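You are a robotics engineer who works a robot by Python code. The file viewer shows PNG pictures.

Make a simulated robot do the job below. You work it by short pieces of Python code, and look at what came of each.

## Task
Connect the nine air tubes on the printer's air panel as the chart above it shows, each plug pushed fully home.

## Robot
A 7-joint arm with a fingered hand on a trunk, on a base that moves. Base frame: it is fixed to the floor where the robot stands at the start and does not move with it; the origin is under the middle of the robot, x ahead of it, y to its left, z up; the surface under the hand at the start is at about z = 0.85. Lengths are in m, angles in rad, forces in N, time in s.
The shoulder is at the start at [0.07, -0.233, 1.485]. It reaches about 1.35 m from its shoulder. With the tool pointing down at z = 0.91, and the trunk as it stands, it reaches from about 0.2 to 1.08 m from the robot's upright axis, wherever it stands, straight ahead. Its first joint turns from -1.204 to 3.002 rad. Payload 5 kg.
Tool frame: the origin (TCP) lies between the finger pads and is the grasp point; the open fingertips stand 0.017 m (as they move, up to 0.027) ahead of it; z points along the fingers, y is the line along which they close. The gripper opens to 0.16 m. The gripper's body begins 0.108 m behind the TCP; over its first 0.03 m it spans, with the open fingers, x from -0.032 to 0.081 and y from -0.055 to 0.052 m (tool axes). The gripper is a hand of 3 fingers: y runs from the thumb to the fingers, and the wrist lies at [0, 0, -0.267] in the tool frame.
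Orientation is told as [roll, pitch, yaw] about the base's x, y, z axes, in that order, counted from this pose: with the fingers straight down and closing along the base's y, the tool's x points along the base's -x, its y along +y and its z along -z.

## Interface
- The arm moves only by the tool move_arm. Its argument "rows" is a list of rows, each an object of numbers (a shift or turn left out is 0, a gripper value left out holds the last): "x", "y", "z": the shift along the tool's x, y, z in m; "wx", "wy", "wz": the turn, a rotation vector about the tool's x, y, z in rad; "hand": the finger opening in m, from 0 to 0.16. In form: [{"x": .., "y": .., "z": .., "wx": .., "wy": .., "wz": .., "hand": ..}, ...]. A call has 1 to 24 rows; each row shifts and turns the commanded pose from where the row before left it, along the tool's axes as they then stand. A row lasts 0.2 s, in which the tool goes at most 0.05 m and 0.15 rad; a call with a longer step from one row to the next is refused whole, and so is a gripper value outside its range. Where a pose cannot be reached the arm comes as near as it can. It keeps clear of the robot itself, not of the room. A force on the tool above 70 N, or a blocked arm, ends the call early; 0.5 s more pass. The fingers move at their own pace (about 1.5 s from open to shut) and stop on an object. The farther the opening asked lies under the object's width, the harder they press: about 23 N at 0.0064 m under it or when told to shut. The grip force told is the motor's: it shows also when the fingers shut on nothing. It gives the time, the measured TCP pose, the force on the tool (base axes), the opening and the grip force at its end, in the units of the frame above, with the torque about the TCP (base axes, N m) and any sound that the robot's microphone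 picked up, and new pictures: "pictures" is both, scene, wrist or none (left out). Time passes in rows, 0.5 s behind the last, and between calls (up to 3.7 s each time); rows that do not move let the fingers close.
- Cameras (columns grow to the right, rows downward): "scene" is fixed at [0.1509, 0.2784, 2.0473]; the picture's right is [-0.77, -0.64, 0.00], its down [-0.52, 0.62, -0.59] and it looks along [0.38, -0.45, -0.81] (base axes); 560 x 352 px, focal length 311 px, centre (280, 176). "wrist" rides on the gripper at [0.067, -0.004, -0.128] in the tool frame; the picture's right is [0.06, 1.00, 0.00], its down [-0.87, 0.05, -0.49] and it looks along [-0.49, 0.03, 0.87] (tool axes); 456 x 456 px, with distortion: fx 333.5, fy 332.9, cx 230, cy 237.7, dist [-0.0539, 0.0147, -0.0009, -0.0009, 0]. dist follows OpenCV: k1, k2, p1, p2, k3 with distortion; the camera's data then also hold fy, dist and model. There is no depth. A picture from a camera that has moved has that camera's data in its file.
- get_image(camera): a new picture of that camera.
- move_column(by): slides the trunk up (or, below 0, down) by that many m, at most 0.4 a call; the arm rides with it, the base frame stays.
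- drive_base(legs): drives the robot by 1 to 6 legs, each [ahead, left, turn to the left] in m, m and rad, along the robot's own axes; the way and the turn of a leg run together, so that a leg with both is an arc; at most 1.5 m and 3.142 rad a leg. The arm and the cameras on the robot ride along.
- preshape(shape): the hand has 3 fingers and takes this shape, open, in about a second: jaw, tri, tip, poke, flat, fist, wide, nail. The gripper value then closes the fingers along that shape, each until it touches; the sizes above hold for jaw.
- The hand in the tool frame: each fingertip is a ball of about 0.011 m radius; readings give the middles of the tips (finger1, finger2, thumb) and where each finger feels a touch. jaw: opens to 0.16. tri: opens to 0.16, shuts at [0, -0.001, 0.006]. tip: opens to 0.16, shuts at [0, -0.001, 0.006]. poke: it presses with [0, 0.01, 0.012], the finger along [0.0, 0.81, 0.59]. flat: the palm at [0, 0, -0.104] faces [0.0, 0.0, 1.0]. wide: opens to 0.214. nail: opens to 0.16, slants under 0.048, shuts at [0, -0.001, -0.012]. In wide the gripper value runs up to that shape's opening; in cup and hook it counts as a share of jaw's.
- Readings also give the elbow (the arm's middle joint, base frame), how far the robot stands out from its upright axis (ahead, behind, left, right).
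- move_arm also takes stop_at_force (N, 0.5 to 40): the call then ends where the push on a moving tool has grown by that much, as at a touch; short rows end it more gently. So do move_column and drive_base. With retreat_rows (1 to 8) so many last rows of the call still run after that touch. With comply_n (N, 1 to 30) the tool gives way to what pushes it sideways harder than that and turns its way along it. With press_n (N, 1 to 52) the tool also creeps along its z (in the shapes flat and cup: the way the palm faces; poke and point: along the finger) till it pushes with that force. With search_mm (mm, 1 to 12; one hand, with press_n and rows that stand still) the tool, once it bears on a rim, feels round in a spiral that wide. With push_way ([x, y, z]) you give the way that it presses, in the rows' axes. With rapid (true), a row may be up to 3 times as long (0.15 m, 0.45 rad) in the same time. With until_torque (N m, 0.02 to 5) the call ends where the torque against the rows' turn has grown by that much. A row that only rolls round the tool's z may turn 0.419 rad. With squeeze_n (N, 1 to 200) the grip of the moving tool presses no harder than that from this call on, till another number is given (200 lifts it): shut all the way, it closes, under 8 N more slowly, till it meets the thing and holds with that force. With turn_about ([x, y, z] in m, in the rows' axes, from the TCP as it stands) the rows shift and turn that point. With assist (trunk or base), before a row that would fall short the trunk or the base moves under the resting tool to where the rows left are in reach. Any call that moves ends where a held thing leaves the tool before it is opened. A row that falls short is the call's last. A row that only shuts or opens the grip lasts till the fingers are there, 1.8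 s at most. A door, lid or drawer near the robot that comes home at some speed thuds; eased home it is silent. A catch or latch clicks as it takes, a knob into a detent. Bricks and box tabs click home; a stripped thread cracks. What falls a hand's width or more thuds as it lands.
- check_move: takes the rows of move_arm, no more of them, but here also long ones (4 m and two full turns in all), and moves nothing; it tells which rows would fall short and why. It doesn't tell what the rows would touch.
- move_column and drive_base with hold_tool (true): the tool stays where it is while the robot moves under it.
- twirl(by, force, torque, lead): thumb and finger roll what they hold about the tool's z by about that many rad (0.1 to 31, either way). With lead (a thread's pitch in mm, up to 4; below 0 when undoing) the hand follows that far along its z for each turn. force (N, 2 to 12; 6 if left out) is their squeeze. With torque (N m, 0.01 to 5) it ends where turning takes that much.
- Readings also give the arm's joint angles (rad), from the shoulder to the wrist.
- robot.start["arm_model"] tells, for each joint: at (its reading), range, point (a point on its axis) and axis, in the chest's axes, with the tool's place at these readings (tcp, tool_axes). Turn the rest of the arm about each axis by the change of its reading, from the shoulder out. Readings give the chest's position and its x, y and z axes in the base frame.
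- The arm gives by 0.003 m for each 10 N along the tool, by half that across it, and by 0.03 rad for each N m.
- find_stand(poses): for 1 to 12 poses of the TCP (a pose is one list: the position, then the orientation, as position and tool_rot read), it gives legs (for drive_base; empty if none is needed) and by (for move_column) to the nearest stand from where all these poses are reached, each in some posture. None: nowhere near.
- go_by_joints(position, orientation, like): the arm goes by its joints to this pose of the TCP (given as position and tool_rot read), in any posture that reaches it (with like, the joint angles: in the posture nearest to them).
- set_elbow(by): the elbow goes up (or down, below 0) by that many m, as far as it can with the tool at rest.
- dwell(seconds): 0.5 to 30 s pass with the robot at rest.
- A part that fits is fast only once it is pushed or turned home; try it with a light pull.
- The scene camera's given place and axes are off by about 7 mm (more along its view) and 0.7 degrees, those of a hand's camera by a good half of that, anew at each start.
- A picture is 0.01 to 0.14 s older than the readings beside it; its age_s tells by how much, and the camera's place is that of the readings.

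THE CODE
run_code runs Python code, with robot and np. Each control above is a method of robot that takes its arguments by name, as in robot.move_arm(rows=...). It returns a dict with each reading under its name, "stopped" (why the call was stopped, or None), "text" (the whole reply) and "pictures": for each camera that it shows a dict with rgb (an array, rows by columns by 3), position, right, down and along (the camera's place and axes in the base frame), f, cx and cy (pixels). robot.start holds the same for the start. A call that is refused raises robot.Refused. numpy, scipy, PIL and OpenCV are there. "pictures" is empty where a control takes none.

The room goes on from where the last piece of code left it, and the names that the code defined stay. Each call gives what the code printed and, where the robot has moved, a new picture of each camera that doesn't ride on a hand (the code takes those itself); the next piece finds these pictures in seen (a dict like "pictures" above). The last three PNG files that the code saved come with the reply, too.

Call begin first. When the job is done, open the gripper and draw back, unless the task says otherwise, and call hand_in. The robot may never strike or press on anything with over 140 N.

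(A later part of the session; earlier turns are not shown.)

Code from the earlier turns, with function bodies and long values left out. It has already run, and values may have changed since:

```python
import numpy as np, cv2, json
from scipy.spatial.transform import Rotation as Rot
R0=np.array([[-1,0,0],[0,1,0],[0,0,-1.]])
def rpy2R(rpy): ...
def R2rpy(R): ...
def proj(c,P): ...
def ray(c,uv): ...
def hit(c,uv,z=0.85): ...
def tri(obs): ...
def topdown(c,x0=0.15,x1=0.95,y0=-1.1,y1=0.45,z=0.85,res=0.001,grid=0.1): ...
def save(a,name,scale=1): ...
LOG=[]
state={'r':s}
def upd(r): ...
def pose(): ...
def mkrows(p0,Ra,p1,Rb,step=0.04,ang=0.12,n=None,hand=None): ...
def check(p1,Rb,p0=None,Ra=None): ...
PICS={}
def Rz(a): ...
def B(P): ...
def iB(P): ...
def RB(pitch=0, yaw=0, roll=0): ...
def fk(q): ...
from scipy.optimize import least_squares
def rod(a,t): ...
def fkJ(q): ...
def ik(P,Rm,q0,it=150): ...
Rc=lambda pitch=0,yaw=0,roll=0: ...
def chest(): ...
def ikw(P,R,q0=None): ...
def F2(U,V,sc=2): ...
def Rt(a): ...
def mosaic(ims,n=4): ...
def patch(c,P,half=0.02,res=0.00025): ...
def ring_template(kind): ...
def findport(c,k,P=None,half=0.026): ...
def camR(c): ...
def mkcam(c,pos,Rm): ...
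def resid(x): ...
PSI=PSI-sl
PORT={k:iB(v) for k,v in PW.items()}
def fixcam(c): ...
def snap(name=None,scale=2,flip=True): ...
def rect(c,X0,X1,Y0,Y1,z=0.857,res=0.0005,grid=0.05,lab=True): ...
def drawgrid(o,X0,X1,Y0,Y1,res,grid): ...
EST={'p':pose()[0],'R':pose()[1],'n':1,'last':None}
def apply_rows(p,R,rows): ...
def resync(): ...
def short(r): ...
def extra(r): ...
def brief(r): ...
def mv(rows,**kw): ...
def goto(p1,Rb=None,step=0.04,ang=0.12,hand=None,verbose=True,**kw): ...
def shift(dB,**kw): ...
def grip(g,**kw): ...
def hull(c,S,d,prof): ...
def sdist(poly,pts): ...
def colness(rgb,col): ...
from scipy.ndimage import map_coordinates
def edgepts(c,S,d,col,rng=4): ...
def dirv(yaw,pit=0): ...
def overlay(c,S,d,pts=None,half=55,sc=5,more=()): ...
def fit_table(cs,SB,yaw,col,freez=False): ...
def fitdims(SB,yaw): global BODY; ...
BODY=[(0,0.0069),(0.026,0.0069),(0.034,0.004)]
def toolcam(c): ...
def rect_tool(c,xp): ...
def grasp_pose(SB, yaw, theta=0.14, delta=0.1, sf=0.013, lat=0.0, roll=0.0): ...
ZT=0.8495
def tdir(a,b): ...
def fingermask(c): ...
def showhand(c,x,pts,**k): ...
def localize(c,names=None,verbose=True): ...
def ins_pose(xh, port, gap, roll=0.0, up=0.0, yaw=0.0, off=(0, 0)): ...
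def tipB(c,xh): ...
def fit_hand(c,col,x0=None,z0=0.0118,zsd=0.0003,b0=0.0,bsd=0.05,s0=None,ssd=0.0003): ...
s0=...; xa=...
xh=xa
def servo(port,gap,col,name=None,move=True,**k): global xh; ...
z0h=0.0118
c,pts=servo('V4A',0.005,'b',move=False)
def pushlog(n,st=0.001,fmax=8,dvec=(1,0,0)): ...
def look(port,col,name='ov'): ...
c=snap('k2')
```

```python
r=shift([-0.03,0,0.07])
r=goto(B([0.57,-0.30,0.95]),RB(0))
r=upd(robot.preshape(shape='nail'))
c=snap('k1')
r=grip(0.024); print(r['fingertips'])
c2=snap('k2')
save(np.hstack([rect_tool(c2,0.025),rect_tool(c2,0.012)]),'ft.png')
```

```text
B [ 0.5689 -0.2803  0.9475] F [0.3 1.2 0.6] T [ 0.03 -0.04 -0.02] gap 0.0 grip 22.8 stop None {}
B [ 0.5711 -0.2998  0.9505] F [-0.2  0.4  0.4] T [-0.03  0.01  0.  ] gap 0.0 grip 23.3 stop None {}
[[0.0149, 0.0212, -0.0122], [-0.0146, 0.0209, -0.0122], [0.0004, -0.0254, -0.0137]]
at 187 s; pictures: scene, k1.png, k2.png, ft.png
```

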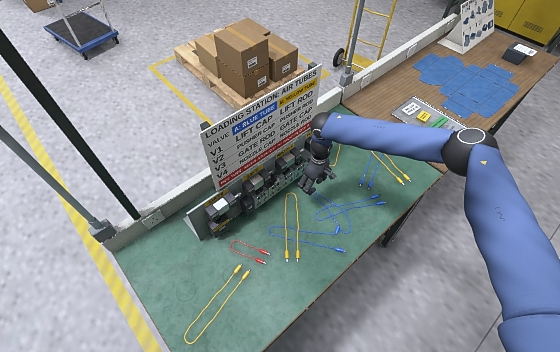

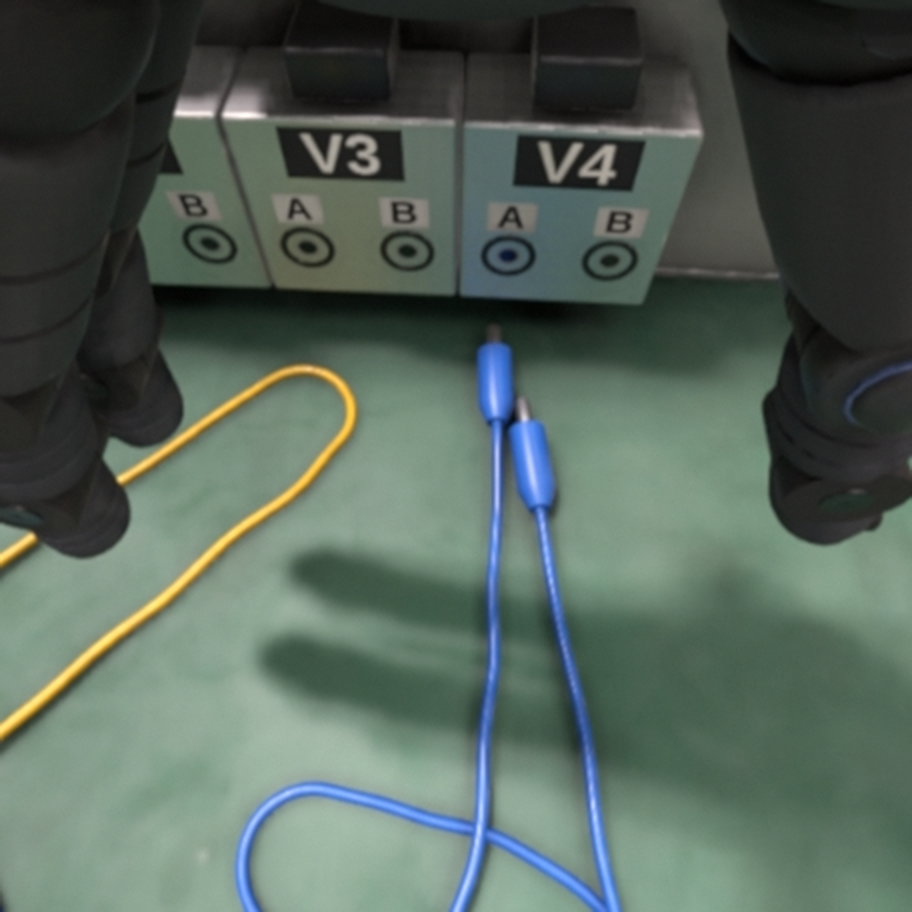

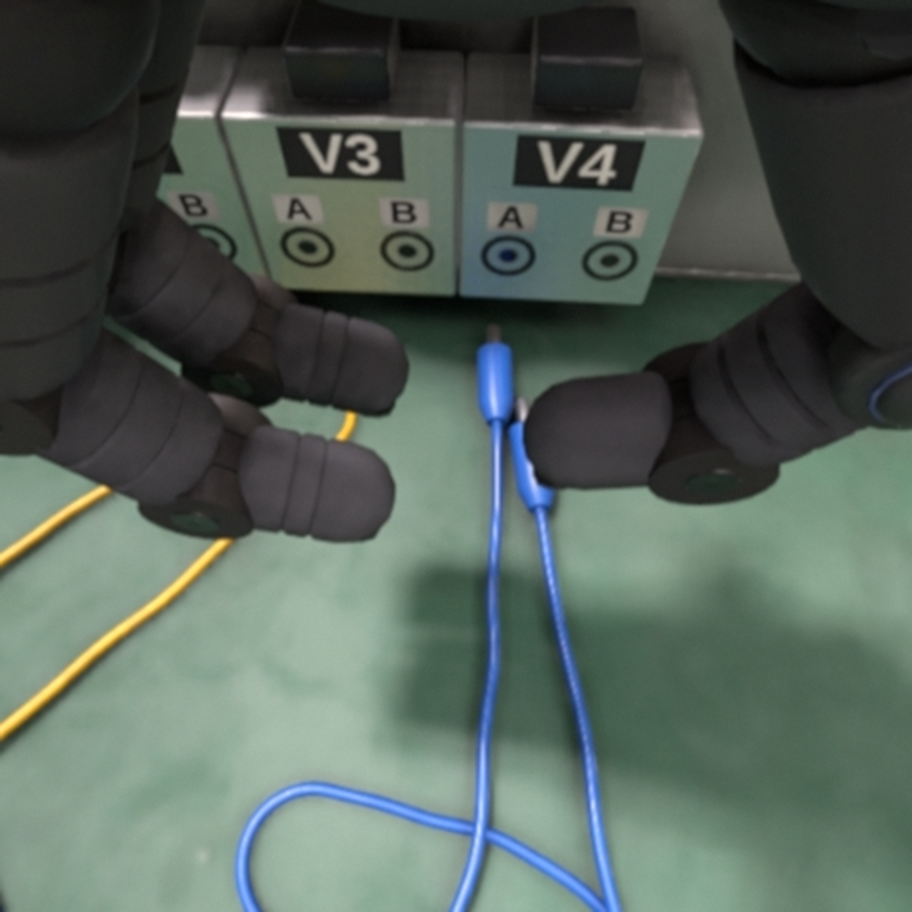

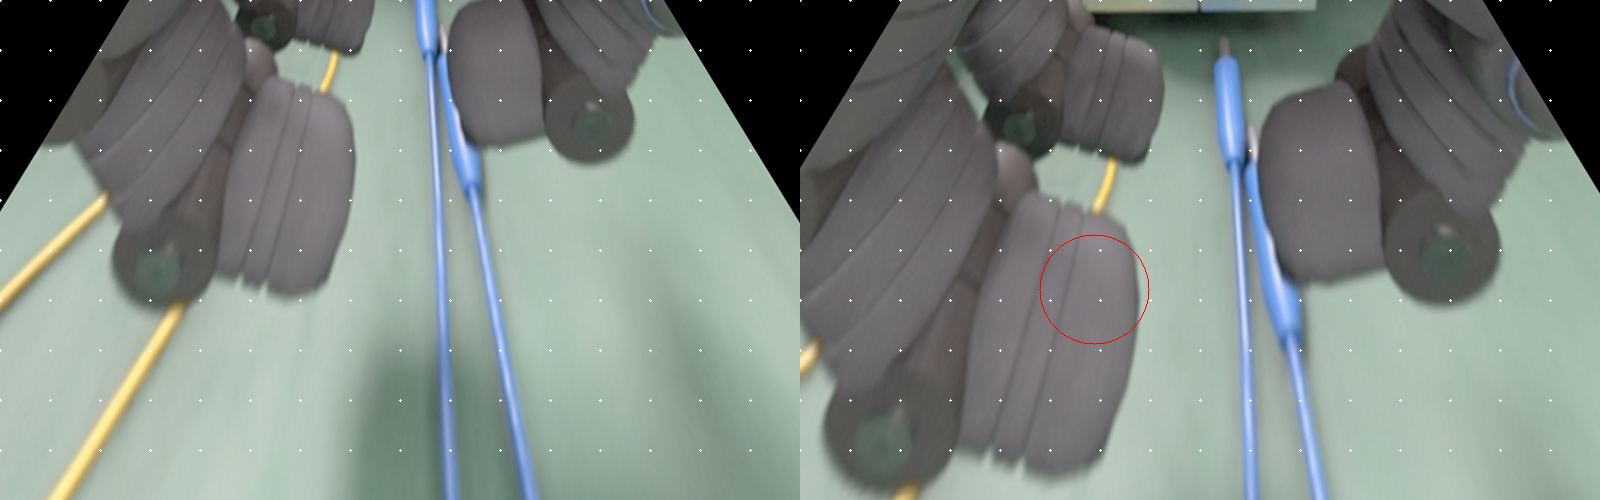

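```python
THR={'b':45,'y':70,'r':60}
def colmask(o,col):
    f=o.astype(np.float32); R_,G_,B_=f[...,0],f[...,1],f[...,2]; mx=f.max(2)+12
    if col=='b': return ((B_-R_)/mx>0.36)&((B_-G_)/mx>0.15)
    if col=='y': return ((R_-B_)/mx>0.38)&(G_/mx>0.55)&(R_>G_)
    if col=='r': return ((R_-G_)/mx>0.35)&((R_-B_)/mx>0.3)
def detect(c,cols='byr',fit=True):
    ce=iB(hit(c,(230,238),0.857)); ce[0]=np.clip(ce[0],0.2,0.7); res=0.001; X1,Y1=ce[0]+0.3,ce[1]+0.3
    o=rect(c,X1-0.6,X1,Y1-0.6,Y1,z=0.8565,res=res,grid=0); out=[]
    for col in cols:
        m=colmask(o,col).astype(np.uint8); m=cv2.morphologyEx(m,cv2.MORPH_CLOSE,np.ones((3,3),np.uint8))
        mo=cv2.morphologyEx(m,cv2.MORPH_OPEN,cv2.getStructuringElement(cv2.MORPH_ELLIPSE,(9,9)))
        n,lab,st,cen=cv2.connectedComponentsWithStats(mo)
        for i in range(1,n):
            if not 250<st[i,4]<1000: continue
            rr,cc=np.nonzero(lab==i); P=np.stack([X1-rr*res,Y1-cc*res],1); m0=P.mean(0)
            if m0[0]>0.76: continue
            u=np.linalg.svd(P-m0,full_matrices=False)[2][0]
            def tube(sg):
                q=np.array([m0+sg*u*a+np.array([-u[1],u[0]])*b for a in np.arange(0.021,0.034,0.002) for b in np.arange(-0.005,0.0051,0.001)])
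                return map_coordinates(m.astype(float),[(X1-q[:,0])/res,(Y1-q[:,1])/res],order=1).mean()
            if tube(1)>tube(-1): u=-u
            S=m0+u*0.0155; yaw=np.arctan2(u[1],u[0]); e=-1
            if fit:
                try:
                    xx,pts,e=fit_table([c],S,yaw,col); S=xx[:2]; yaw=xx[3]
                except Exception as ex: e=9
            out.append((col,np.round(S,4),round(float(yaw),3),round(float(e),2)))
    return out
def survey(pl,name='sv',box=(0.2,0.72,-0.85,0.45),res=0.001):
    acc=None; cams=[]
    for P in pl:
        r=goto(B(P),RB(-0.1 if P[0]<0.5 else 0.0),verbose=False)
        c=snap(); cams.append(c)
        for d in detect(c): print(P,d)
    save(stitch(cams,box,res),name+'.png'); return cams
def stitch(cams,box,res=0.001):
    acc=0;wt=0
    for c in cams:
        o=rect(c,*box,z=0.854,res=res,grid=0).astype(np.float32)
        c2=dict(c); u,v=np.meshgrid(np.arange(456),np.arange(456)); w_=np.clip(1-np.hypot((u-228)/200,(v-260)/260),0.0,1)**2+0.01
        w_[FM_OPEN]=0; c2['rgb']=w_.astype(np.float32); w2=np.clip(rect(c2,*box,z=0.854,res=res,grid=0),0,1)**3
        acc=acc+o*w2[...,None]; wt=wt+w2
    o=np.clip(acc/(wt[...,None]+1e-12),0,255).astype(np.uint8); drawgrid(o,*box,res,0.05); return o
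r=upd(robot.preshape(shape='jaw'))
FM_OPEN=np.zeros((456,456),bool); FM_OPEN[175:,:62]=1; FM_OPEN[170:,378:]=1; FM_OPEN[380:,:100]=1; FM_OPEN[340:,355:]=1; FM_OPEN[440:]=1
cams=survey([(0.50,-0.45,1.02),(0.50,-0.68,1.02),(0.33,-0.68,1.02),(0.33,-0.45,1.02),(0.33,-0.22,1.02),(0.36,0.0,1.02),(0.45,0.15,1.02),(0.50,-0.18,1.02)])
```

```text
(0.5, -0.45, 1.02) ('b', array([ 0.4757, -0.5199]), 1.98, 0.54)
(0.5, -0.45, 1.02) ('b', array([ 0.4389, -0.5356]), 1.976, 0.64)
(0.5, -0.68, 1.02) ('b', array([ 0.4748, -0.5196]), 1.969, 0.16)
(0.5, -0.68, 1.02) ('b', array([ 0.4379, -0.5354]), 1.971, 0.19)
(0.5, -0.68, 1.02) ('y', array([ 0.6826, -0.5364]), 2.408, 0.31)
(0.33, -0.68, 1.02) ('b', array([ 0.4757, -0.5181]), 1.964, 0.18)
(0.33, -0.68, 1.02) ('b', array([ 0.4387, -0.534 ]), 1.969, 0.13)
(0.33, -0.68, 1.02) ('b', array([ 0.3834, -0.5313]), -1.879, 0.73)
(0.33, -0.68, 1.02) ('y', array([ 0.6794, -0.5107]), 2.075, 0.2)
(0.33, -0.68, 1.02) ('y', array([ 0.6794, -0.6201]), -1.015, 0.44)
(0.33, -0.68, 1.02) ('y', array([ 0.355 , -0.6683]), 2.926, 0.39)
(0.33, -0.68, 1.02) ('y', array([ 0.345 , -0.7066]), 2.906, 0.34)
(0.33, -0.45, 1.02) ('b', array([ 0.4766, -0.5199]), 1.977, 0.5)
(0.33, -0.45, 1.02) ('b', array([ 0.4396, -0.5354]), 1.976, 0.44)
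(0.33, -0.45, 1.02) ('b', array([ 0.3849, -0.5288]), -1.924, 0.1)
(0.33, -0.45, 1.02) ('b', array([ 0.3892, -0.2874]), -1.621, 0.89)
(0.33, -0.45, 1.02) ('b', array([ 0.3441, -0.5183]), -2.125, 0.1)
(0.33, -0.45, 1.02) ('y', array([ 0.6942, -0.5479]), -1.217, 0.79)
(0.33, -0.22, 1.02) ('b', array([ 0.395 , -0.2792]), -1.157, 0.31)
(0.33, -0.22, 1.02) ('b', array([ 0.312 , -0.2165]), -2.566, 0.22)
(0.33, -0.22, 1.02) ('y', array([ 0.4365, -0.0287]), 2.521, 0.26)
(0.33, -0.22, 1.02) ('y', array([ 0.4099, -0.0583]), 2.367, 0.13)
(0.36, 0.0, 1.02) ('y', array([0.5366, 0.1302]), -1.349, 0.36)
(0.36, 0.0, 1.02) ('y', array([0.4976, 0.1215]), -1.333, 0.33)
(0.36, 0.0, 1.02) ('y', array([ 0.4397, -0.0276]), 2.442, 0.53)
(0.36, 0.0, 1.02) ('y', array([ 0.4115, -0.0594]), 2.382, 0.62)
(0.36, 0.0, 1.02) ('r', array([0.5088, 0.0201]), -2.707, 0.73)
(0.36, 0.0, 1.02) ('r', array([0.4901, 0.0556]), -2.7, 0.76)
(0.45, 0.15, 1.02) ('y', array([0.5359, 0.1296]), -1.344, 0.12)
(0.45, 0.15, 1.02) ('y', array([0.4963, 0.1207]), -1.35, 0.12)
(0.45, 0.15, 1.02) ('y', array([ 0.438, -0.027]), 2.446, 0.74)
(0.45, 0.15, 1.02) ('r', array([0.5049, 0.0186]), -2.698, 0.2)
(0.45, 0.15, 1.02) ('r', array([0.4878, 0.0548]), -2.694, 0.21)
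(0.5, -0.18, 1.02) ('y', array([ 0.4392, -0.0261]), 2.438, 0.2)
(0.5, -0.18, 1.02) ('y', array([ 0.4111, -0.0577]), 2.375, 0.16)
(0.5, -0.18, 1.02) ('r', array([0.5007, 0.0142]), -2.6, 0.82)
at 204 s; pictures: scene, sv.png
```

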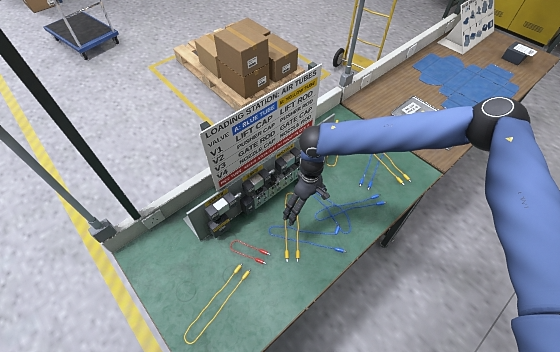

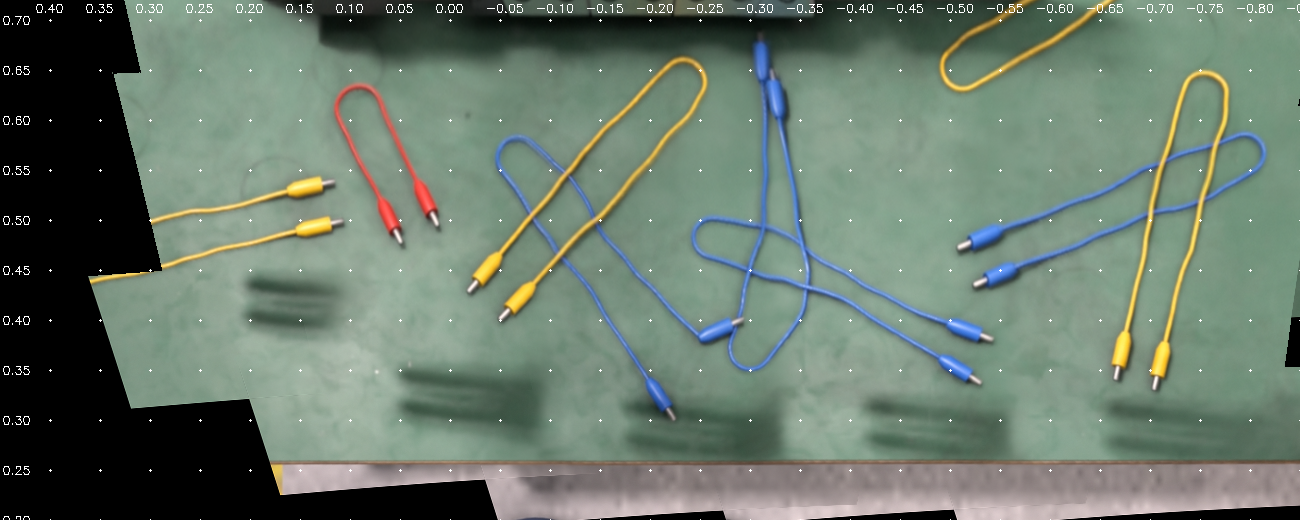

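```python
def turn_to(P,R,via=None):
    return goto(P,R)
def nail_pose(SB,yaw,theta=0.0,delta=0.0,st=0.02,lat=0.0):
    # thumb's tip st behind the shoulder
    R=Rz(PSI+yaw)@Rot.from_euler('y',-theta).as_matrix()@Rz(delta)@R0
    d=B(dirv(yaw)); l=B(dirv(yaw+np.pi/2))
    ff=R@np.array([-0.015,0.0165,-0.012]); th=R@np.array([0,-0.0205,-0.0135]); rf=R@np.array([0.015,0.0165,-0.012])
    S=B([SB[0],SB[1],0]); p=S+d*(-st-th@d)+l*(lat-0.5*(ff+th)@l); p[2]=ZT+0.011-min(ff[2],th[2],rf[2])
    return p,R
r=upd(robot.preshape(shape='nail'))
r=goto(B([0.36,-0.22,1.0]),RB(0,-1.3),hand=0.028)
p,R=nail_pose((0.312,-0.2165),-2.566,st=0.021)
r=goto(p+[0,0,0.08],R); print(r['joint angles'])
r=goto(p+[0,0,0.03],R)
c=snap('g1'); print(detect(c,'b'))
```

```text
B [ 0.3608 -0.2198  0.9995] F [-0.2 -0.  -0.5] T [ 0.01 -0.03  0.  ] gap 0.03 grip 0.0 stop None {}
B [ 0.3337 -0.2098  0.9317] F [-0.6  0.1 -0.1] T [ 0.01 -0.03  0.02] gap 0.0295 grip 0.0 stop None {'out of reach, approached as far as the arm can': 'row 11 (row 11: joint 5, 7 at its end (1 is at the shoulder); short by 0.004 m and 0.07 rad)'}
[0.635, 1.154, -0.888, 1.85, -1.461, -0.379, 3.026]
B [ 0.3307 -0.2084  0.8878] F [0.3 0.2 0.3] T [-0.    0.01 -0.01] gap 0.0294 grip 0.2 stop None {'out of reach, approached as far as the arm can': 'row 2 (row 2: joint 5, 7 at its end (1 is at the shoulder); short by 0.007 m and 0.035 rad)'}
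[('b', array([ 0.3958, -0.28  ]), -1.157, 0.45), ('b', array([ 0.3124, -0.2172]), -2.563, 0.18)]
at 213 s; pictures: scene, g1.png
```

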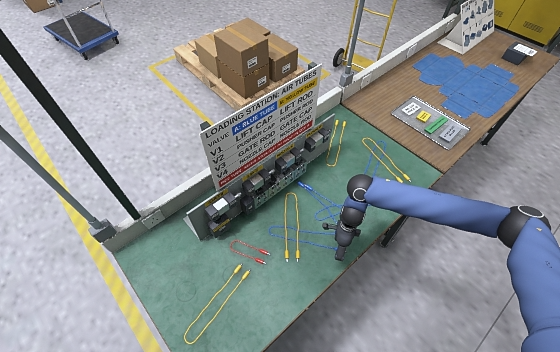

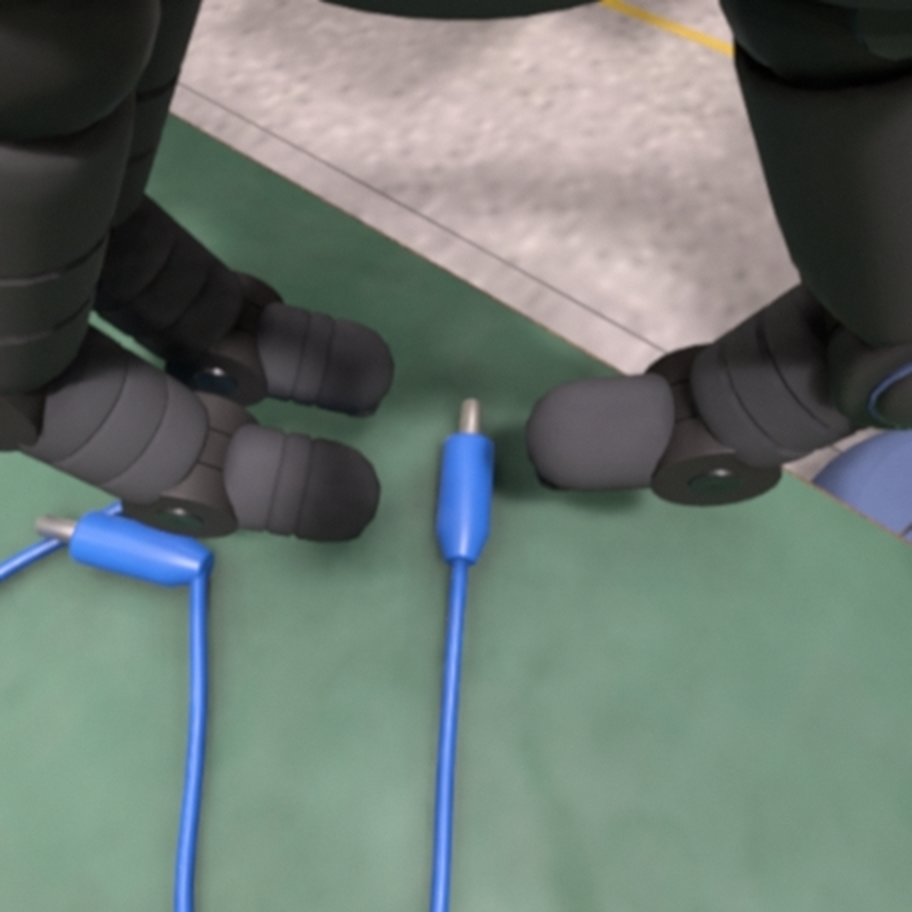

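```python
p,R=nail_pose((0.3124,-0.2172),-2.563,st=0.021,delta=0.08)
r=goto(p+[0,0,0.012],R,step=0.01,stop_at_force=3)
r=goto(p+[0,0,0.006],R,step=0.002,stop_at_force=3)
r=mv([{}]*8,press_n=3); print(brief(r),r['fingertips'],r['tool_rot'])
r=mv([{'hand':0.0}]+[{}]*6,squeeze_n=5,press_n=3); print(brief(r),r['fingertips'])
c=snap('g3')
r=shift([0,0,0.008],step=0.004); print(r['fingertips'])
r=mv([{}]*6,squeeze_n=25); print(brief(r),r['fingertips'])
c=snap('g4')
```

```text
B [ 0.3322 -0.2062  0.8583] F [ 0.3  0.9 -0.1] T [-0.    0.02  0.04] gap 0.0294 grip 0.1 stop None {}
B [ 0.3326 -0.2058  0.8543] F [ 0.1 -0.6  0.2] T [ 0.01  0.   -0.02] gap 0.0294 grip 0.0 stop None {}
B [ 0.3323 -0.207   0.847 ] F [-0.4 -0.4  3.4] T [ 0.   -0.01 -0.03] gap 0.0284 grip 0.1 stop None {'mean force': [0.25, -0.26, 0.97], 'touch': [[0.0136, 0.019, -0.0016], [-0.0166, 0.0192, -0.0018], [0.0, -0.0252, -0.0025]]} [[0.0156, 0.0241, -0.0123], [-0.0158, 0.024, -0.0124], [-0.0004, -0.0253, -0.0131]] [-0.001, 0.004, -2.623]
B [ 0.3323 -0.207   0.8468] F [0.3 0.3 2.3] T [-0.02  0.03  0.03] gap 0.0069 grip 5.1 stop None {'mean force': [0.02, 0.17, 2.7], 'touch': [[0.0106, 0.0034, -0.01], [-0.0149, 0.0063, -0.0078], [-0.0006, -0.009, -0.0089]]} [[0.015, 0.0113, -0.0124], [-0.014, 0.0119, -0.0122], [0.0001, -0.0175, -0.0134]]
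B [ 0.3327 -0.2053  0.8564] F [-0.8 -0.5  0.1] T [-0.    0.01  0.04] gap 0.0061 grip 3.3 stop None {'touch': [[0.0113, 0.0026, -0.0097], [-0.0141, 0.0037, -0.01], [-0.0007, -0.0089, -0.0096]]}
[[0.0154, 0.012, -0.0119], [-0.014, 0.0119, -0.0122], [-0.0004, -0.0173, -0.0133]]
B [ 0.3327 -0.2053  0.8563] F [ 1.5 -0.5 -1.2] T [-0.03  0.02 -0.02] gap 0.0042 grip 16.2 stop None {'mean force': [-0.07, -0.05, -0.11], 'touch': [[0.0111, 0.0034, -0.0101], [-0.0135, 0.0042, -0.0097], [-0.0012, -0.007, -0.0103]]} [[0.0152, 0.011, -0.0125], [-0.0153, 0.0109, -0.0115], [-0.0001, -0.0168, -0.0131]]
at 222 s; pictures: scene, g3.png, g4.png
```

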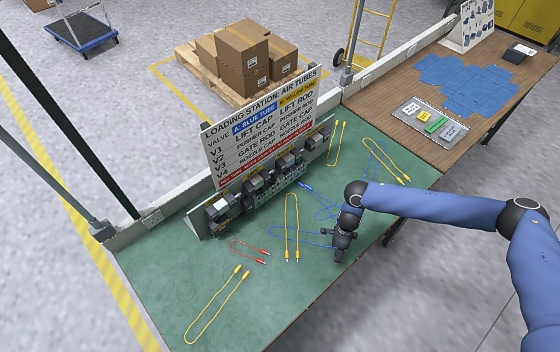

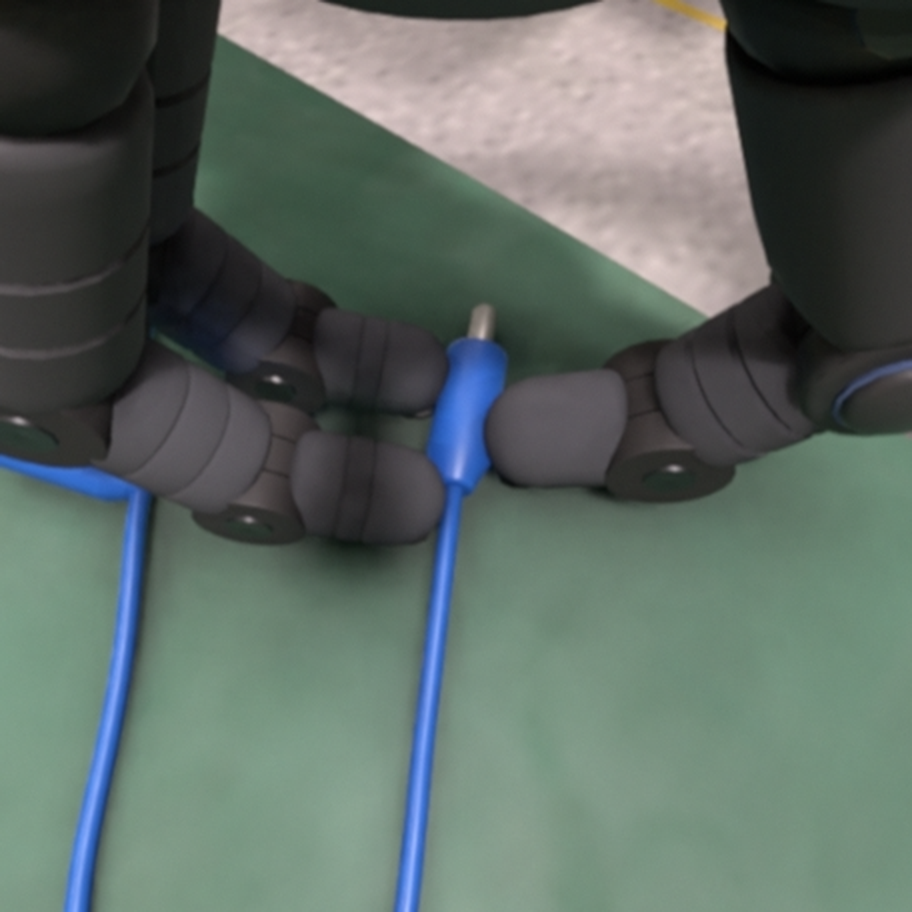

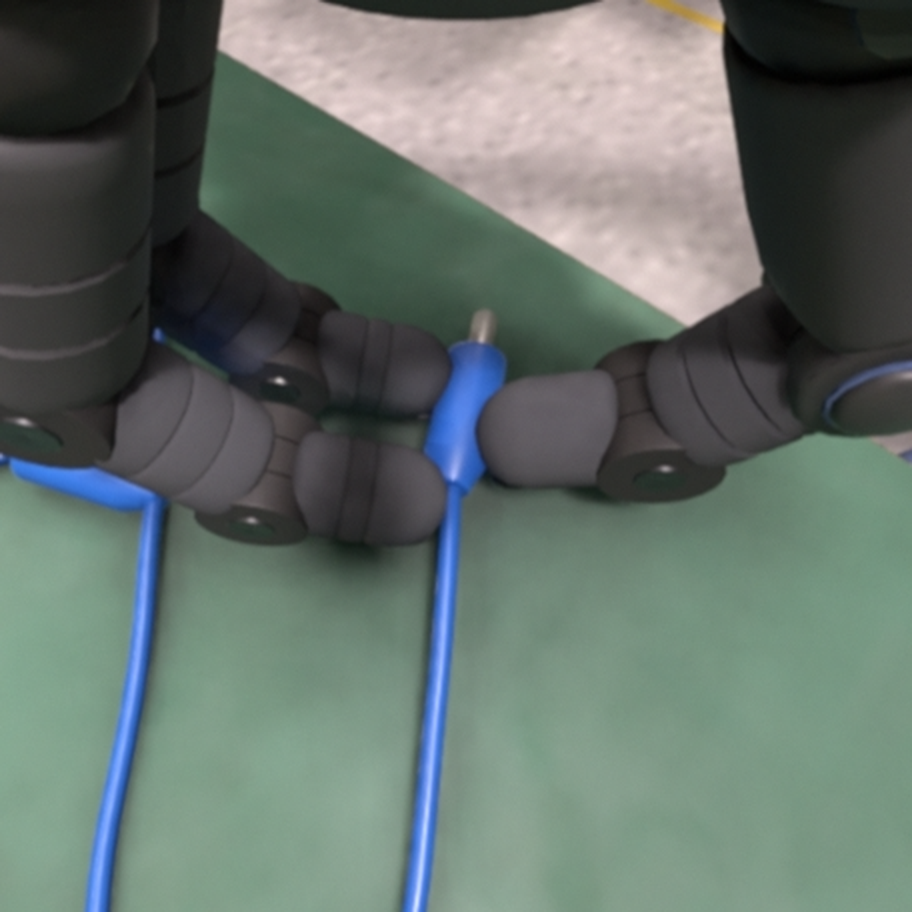

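```python
z0h=-0.0088
xh,pts=fit_hand(PICS['g3'],'b',[-0.021,-0.004,z0h,-0.12,0],z0=z0h,bsd=0.01); s0=xh[0]; print(np.round(xh,4))
xh,pts=fit_hand(PICS['g4'],'b',xh,z0=z0h,bsd=0.1,s0=s0); print(np.round(xh,4))
r=shift([0,0,0.04],step=0.01)
r=goto(B([0.42,-0.27,0.95]),RB(0,-1.2),step=0.02,ang=0.1)
p,R=ins_pose(xh,'NC',0.07)
r=goto(p,R,step=0.02,ang=0.1)
c,pts=servo('NC',0.022,'b')
c,pts=servo('NC',0.022,'b','i1')
save(showhand(c,xh,pts),'ov.png')
```

```text
[-0.0222 -0.0031 -0.0085 -0.1081  0.0051]
[-0.022  -0.003  -0.0068 -0.1198  0.086 ]
B [ 0.333  -0.2076  0.8968] F [ 0.4  0.5 -0.6] T [0.01 0.02 0.01] gap 0.0041 grip 15.7 stop None {'touch': [[0.0107, 0.0039, -0.0099], [-0.0143, 0.0041, -0.0101], [-0.0009, -0.0062, -0.0103]]}
B [ 0.4203 -0.2683  0.9508] F [-0.   0.8 -0.6] T [0.01 0.02 0.01] gap 0.0027 grip 15.6 stop None {'touch': [[0.0114, 0.0047, -0.0095], [-0.0147, 0.0031, -0.0098], [-0.0015, -0.0066, -0.0094]]}
B [ 0.5798 -0.2277  1.0081] F [-0.   0.2 -0.9] T [ 0.    0.   -0.01] gap 0.0023 grip 15.6 stop None {'touch': [[0.0114, 0.0039, -0.0092], [-0.014, 0.0035, -0.0102], [-0.0006, -0.0068, -0.0097]]}
n 2 xh [-0.0222 -0.0027 -0.0063 -0.1074  0.1127] tip-port mm [-69.3   1.7   0.3] dir [ 1.     0.014 -0.027]
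B [ 0.6252 -0.2298  1.0062] F [ 0.  -0.8  0.4] T [ 0.01 -0.02  0.  ] gap 0.0023 grip 16.1 stop None {'touch': [[0.0109, 0.0042, -0.009], [-0.0141, 0.0045, -0.01], [-0.0008, -0.008, -0.0101]]}
n 4 xh [-0.0222 -0.0029 -0.0064 -0.1097  0.1073] tip-port mm [-23.5  -0.5  -1.4] dir [1.    0.002 0.008]
B [ 0.6274 -0.2299  1.0083] F [0.5 0.8 0. ] T [-0.01  0.02 -0.01] gap 0.0023 grip 15.3 stop None {'touch': [[0.011, 0.0037, -0.0095], [-0.0144, 0.0035, -0.0099], [-0.0004, -0.007, -0.0102]]}
at 233 s; pictures: scene, i1.png, ov.png
```

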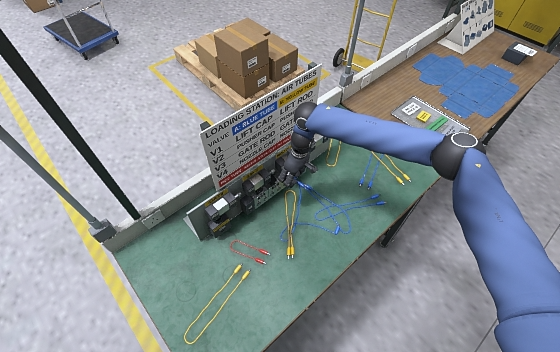

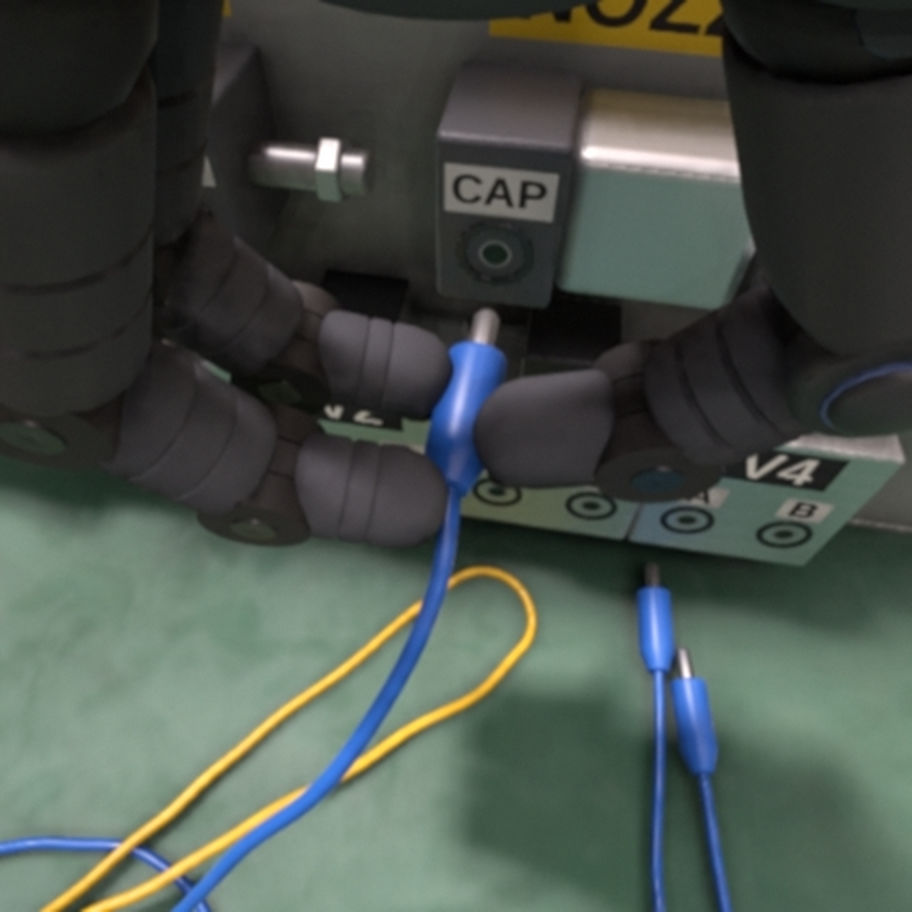

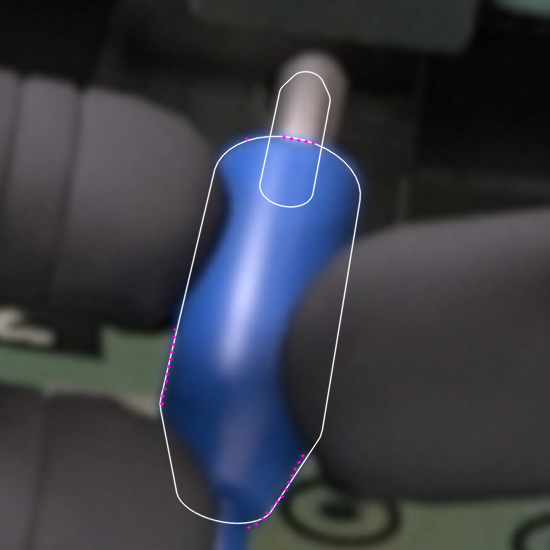

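```python
def colness(rgb,col):
    f=255*(rgb.astype(np.float32)/255)**2.2; R_,G_,B_=f[...,0],f[...,1],f[...,2]
    if col=='b': return B_-0.5*(R_+G_)
    if col=='y': return R_-B_
    if col=='r': return R_-G_
def edgepts(c,S,d,col,rng=4):
    poly=hull(c,S,d,BODY); cl=cv2.GaussianBlur(colness(c['rgb'],col),(0,0),0.5)
    e=np.roll(poly,-1,0)-poly; L=np.linalg.norm(e,axis=1)+1e-9; cum=np.r_[0,np.cumsum(L)]
    ts=np.arange(0,cum[-1],1.5); idx=np.searchsorted(cum,ts,side='right')-1
    P=poly[idx]+e[idx]*((ts-cum[idx])/L[idx])[:,None]; n=np.stack([e[idx,1],-e[idx,0]],1)/L[idx,None]
    n*=np.sign(((P-poly.mean(0))*n).sum(1))[:,None]
    o=np.arange(-rng-2.5,rng+2.6,0.25); out=[]
    for p_,n_ in zip(P,n):
        q=p_+o[:,None]*n_; v=map_coordinates(cl,[q[:,1],q[:,0]],order=3,prefilter=False)
        g=-np.gradient(v); i=g[10:-10].argmax()+10
        if v[i-10]<5 or v[i+10]>0.3*v[i-10] or g[i]<g[i-1] or g[i]<g[i+1]: continue
        t=o[i]+0.25*0.5*(g[i-1]-g[i+1])/(g[i-1]-2*g[i]+g[i+1]-1e-9)
        out.append(p_+t*n_)
    return np.array(out)
def touches(n=8):
    T=[];F=[]
    for i in range(n):
        r=mv([{}]); t=r.get('touch') or [None]*3
        T.append([[np.nan]*3 if q is None else q for q in t]); F.append(r['fingertips'])
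    return np.nanmean(np.array(T,float),0),np.mean(F,0)
T,F=touches(12); print(np.round(T,4),np.round(F,4))
Fs=np.array([r['fingertips'] for r in LOG[-40:] if r['shape']=='nail' and r['grip_force']>10]); print(np.round(Fs.mean(0),4),len(Fs))
c=snap('i1')
for kw in [dict(z0=-0.008,bsd=0.02),dict(z0=-0.008,bsd=0.3),dict(z0=-0.008,bsd=0.3,zsd=0.01)]:
    xa,pts=fit_hand(c,'b',xh,**kw); print(np.round(xa,4))
xa,pts=fit_hand(c,'b',xh,z0=-0.008,bsd=0.02)
save(showhand(c,xa,pts,sc=7),'ov.png')
```

```text
[[ 0.0113  0.0042 -0.0092]
 [-0.0141  0.0038 -0.01  ]
 [-0.001  -0.007  -0.0099]] [[ 0.0152  0.0114 -0.0106]
 [-0.0151  0.0116 -0.0111]
 [-0.0001 -0.0168 -0.0131]]
[[ 0.0152  0.0114 -0.0108]
 [-0.0151  0.0115 -0.0111]
 [-0.0001 -0.0168 -0.0131]] 18
[-0.0214 -0.0038 -0.008  -0.1707 -0.0003]
[-0.0215 -0.0037 -0.0078 -0.165   0.0097]
[-0.0213 -0.0039 -0.0082 -0.1759 -0.0076]
at 236 s; pictures: scene, i1.png, ov.png
```

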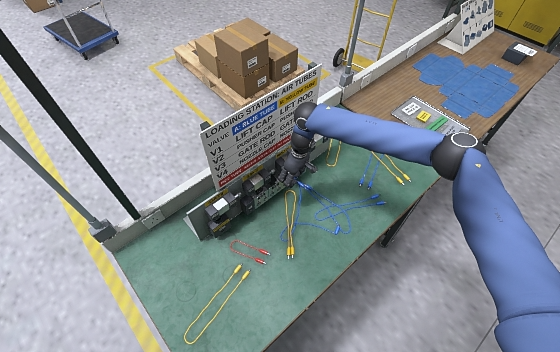

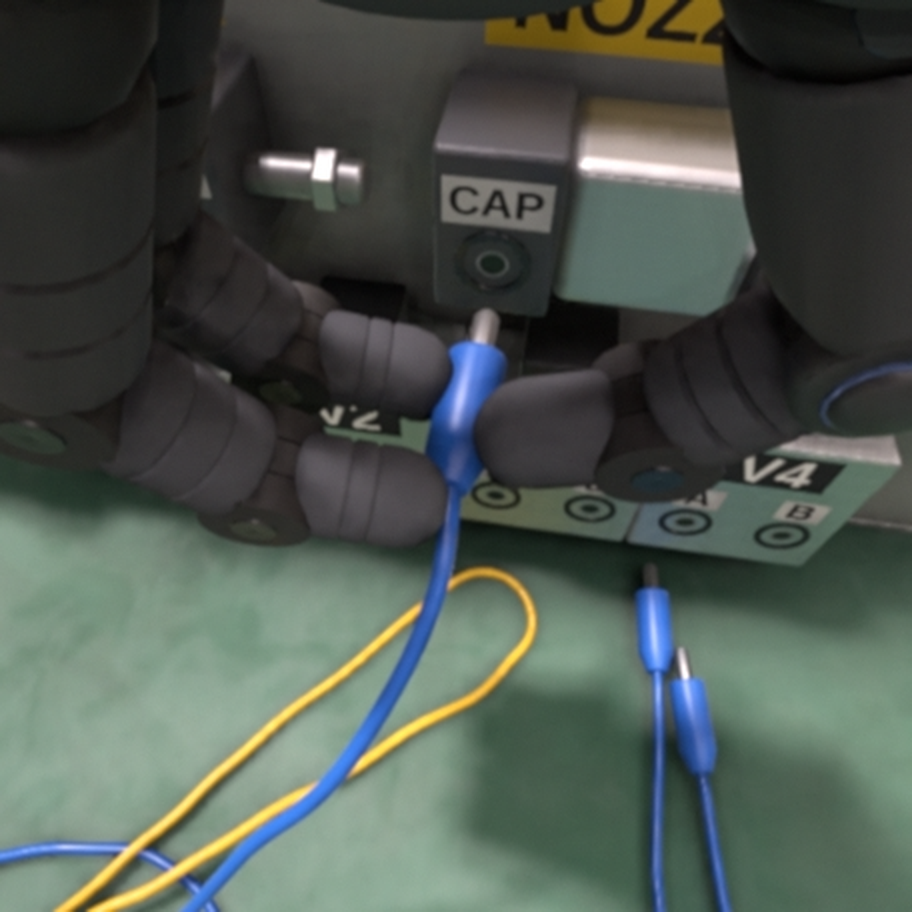

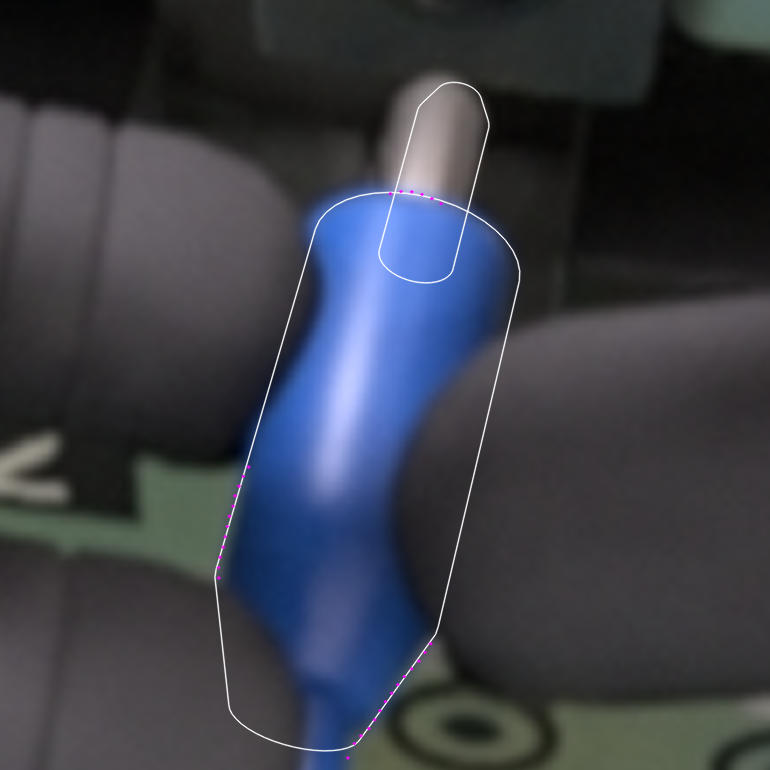

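```python
def colness(rgb,col):
    f=255*(rgb.astype(np.float32)/255)**1.5; R_,G_,B_=f[...,0],f[...,1],f[...,2]
    if col=='b': return B_-0.5*(R_+G_)
    if col=='y': return R_-B_
    if col=='r': return R_-G_
def occluded(tc,pts,tips,shape):
    bad=np.zeros(len(pts),bool)
    kn={'nail':[[0,.028,-.006],[0,.028,-.006],[0,-.025,-.005]],'jaw':[[0,.02,-.014],[0,.02,-.014],[0,-.011,-.02]]}[shape]
    for t,k,rad in zip(tips,kn,[0.0105,0.0105,0.0125]):
        for a in np.linspace(0,1,5):
            P=np.array(t)+a*np.array(k); uv=proj(tc,P)[0]; rp=333*rad/((P-tc['position'])@tc['along'])
            bad|=np.linalg.norm(pts-uv,axis=1)<rp+2
    return bad
_snap=snap
def snap(name=None,scale=2,flip=True):
    c=_snap(name,scale,flip); c['tips']=state['r']['fingertips']; c['shape']=state['r']['shape']; return c
def fit_hand(c,col,x0=None,z0=-0.008,zsd=0.0003,b0=0.0,bsd=0.02,s0=None,ssd=0.0003):
    tc=toolcam(c)
    x=np.array([-0.022,-0.003,z0,-0.13,b0] if x0 is None else x0,float)
    for rng in (7,4,3,2):
        pts=edgepts(tc,x[:3],tdir(x[3],x[4]),col,rng); pts=pts[~occluded(tc,pts,c['tips'],c['shape'])]
        def f(x):
            e=sdist(hull(tc,x[:3],tdir(x[3],x[4]),BODY),pts)/0.6; e=np.sign(e)*np.sqrt(np.log1p(e*e))*0.7
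            return np.r_[e,(x[2]+x[0]*np.tan(x[4])-z0)/zsd,(x[4]-b0)/bsd,0 if s0 is None else (x[0]-s0)/ssd]
        so=least_squares(f,x,x_scale=[.001,.001,.001,.03,.03]); x=so.x
    return x,pts
HK=dict(z0=-0.0083,b0=0.0,bsd=0.02)
def servo(port,gap,col,name=None,move=True,refit=True,**k):
    global xh
    c=localize(snap(name),verbose=False); pts=None
    if refit: xh,pts=fit_hand(c,col,xh,**HK)
    t,d=tipB(c,xh); print('n',c['nloc'],'xh',np.round(xh,4),'tip-port mm',np.round((t-PORT[port])*1000,1),'dir',np.round(d,3))
    if c['nloc']: EST['p'],EST['R']=c['tool']; EST['n']=8
    if move:
        p,R=ins_pose(xh,port,gap,**k); r=goto(p,R,step=0.006,ang=0.04,stop_at_force=3,verbose=False)
    return c,pts
c,pts=servo('NC',0.016,'b'); o1=showhand(c,xh,pts)
c,pts=servo('NC',0.016,'b')
c,pts=servo('NC',0.002,'b')
c=look('NC','b','ov2')
save(o1,'ov.png')
```

```text
n 3 xh [-0.0217 -0.0031 -0.0076 -0.1371  0.0242] tip-port mm [-21.8  -1.4   3.3] dir [ 0.996 -0.035  0.078]
n 2 xh [-0.0217 -0.0031 -0.0076 -0.1402  0.0244] tip-port mm [-16.2  -0.2  -0.1] dir [ 1.    -0.001 -0.001]
n 2 xh [-0.0217 -0.003  -0.0076 -0.1357  0.0246] tip-port mm [-16.2   0.7  -0. ] dir [1.    0.004 0.005]
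n 3 xh [-0.0216 -0.0033 -0.0077 -0.1463  0.0193] tip-port mm [-2.2 -0.9  0. ] dir [ 1.    -0.012  0.007]
at 239 s; pictures: scene, ov2.png, ov.png
```

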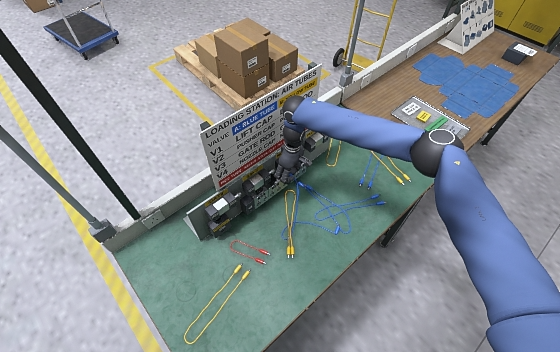

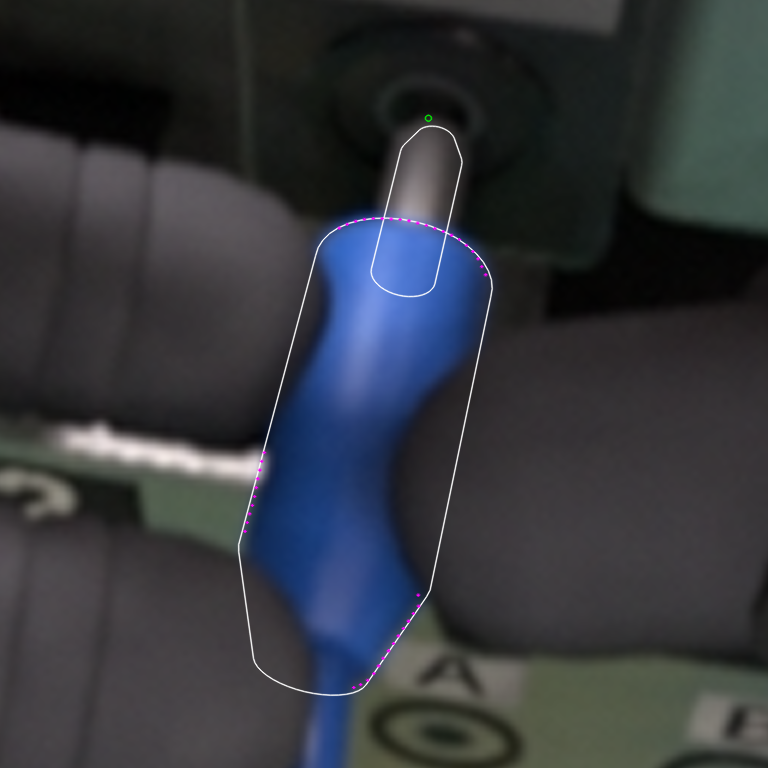

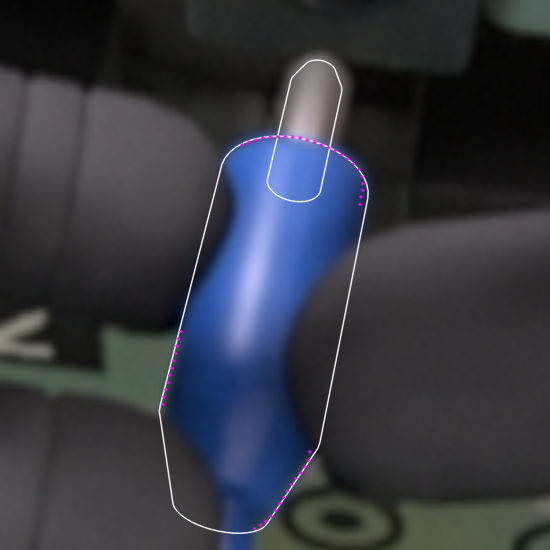

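```python
r=shift([0,0.0005,0],verbose=False)
r=pushlog(9,fmax=6)
c=look('NC','b')
```

```text
0 [ 0.6475 -0.23    1.0077] [-0.2  0.4 -0.4] [-0.    0.02  0.01] 0.0023 16.1 {'touch': [[0.0095, 0.0036, -0.0085], [-0.0136, 0.0041, -0.0097], [-0.0019, -0.0065, -0.0105]]}
1 [ 0.6476 -0.2282  1.0086] [-3.   0.3  0.1] [-0.   -0.05 -0.01] 0.0022 23.0 {'touch': [[0.0107, 0.004, -0.0084], [-0.0131, 0.0038, -0.0104], [-0.0005, -0.0063, -0.0093]]}
2 [ 0.6475 -0.2282  1.0083] [-4.8  0.3 -0. ] [ 0.01 -0.06  0.  ] 0.0017 23.2 {'touch': [[0.0114, 0.0052, -0.0079], [-0.0132, 0.0039, -0.01], [-0.002, -0.0068, -0.0108]]}
3 [ 0.6486 -0.2283  1.0052] [-8.8  0.4  0.3] [-0.01 -0.1  -0.01] 0.0018 22.6 {'touch': [[0.0111, 0.0039, -0.0063], [-0.0139, 0.0042, -0.0095], [-0.0018, -0.0069, -0.0086]]}
n 4 xh [-0.0211 -0.003  -0.008  -0.1422  0.0099] tip-port mm [-1.4 -0.4 -0.9] dir [ 1.    -0.008  0.016]
at 243 s; pictures: scene, ov.png
```

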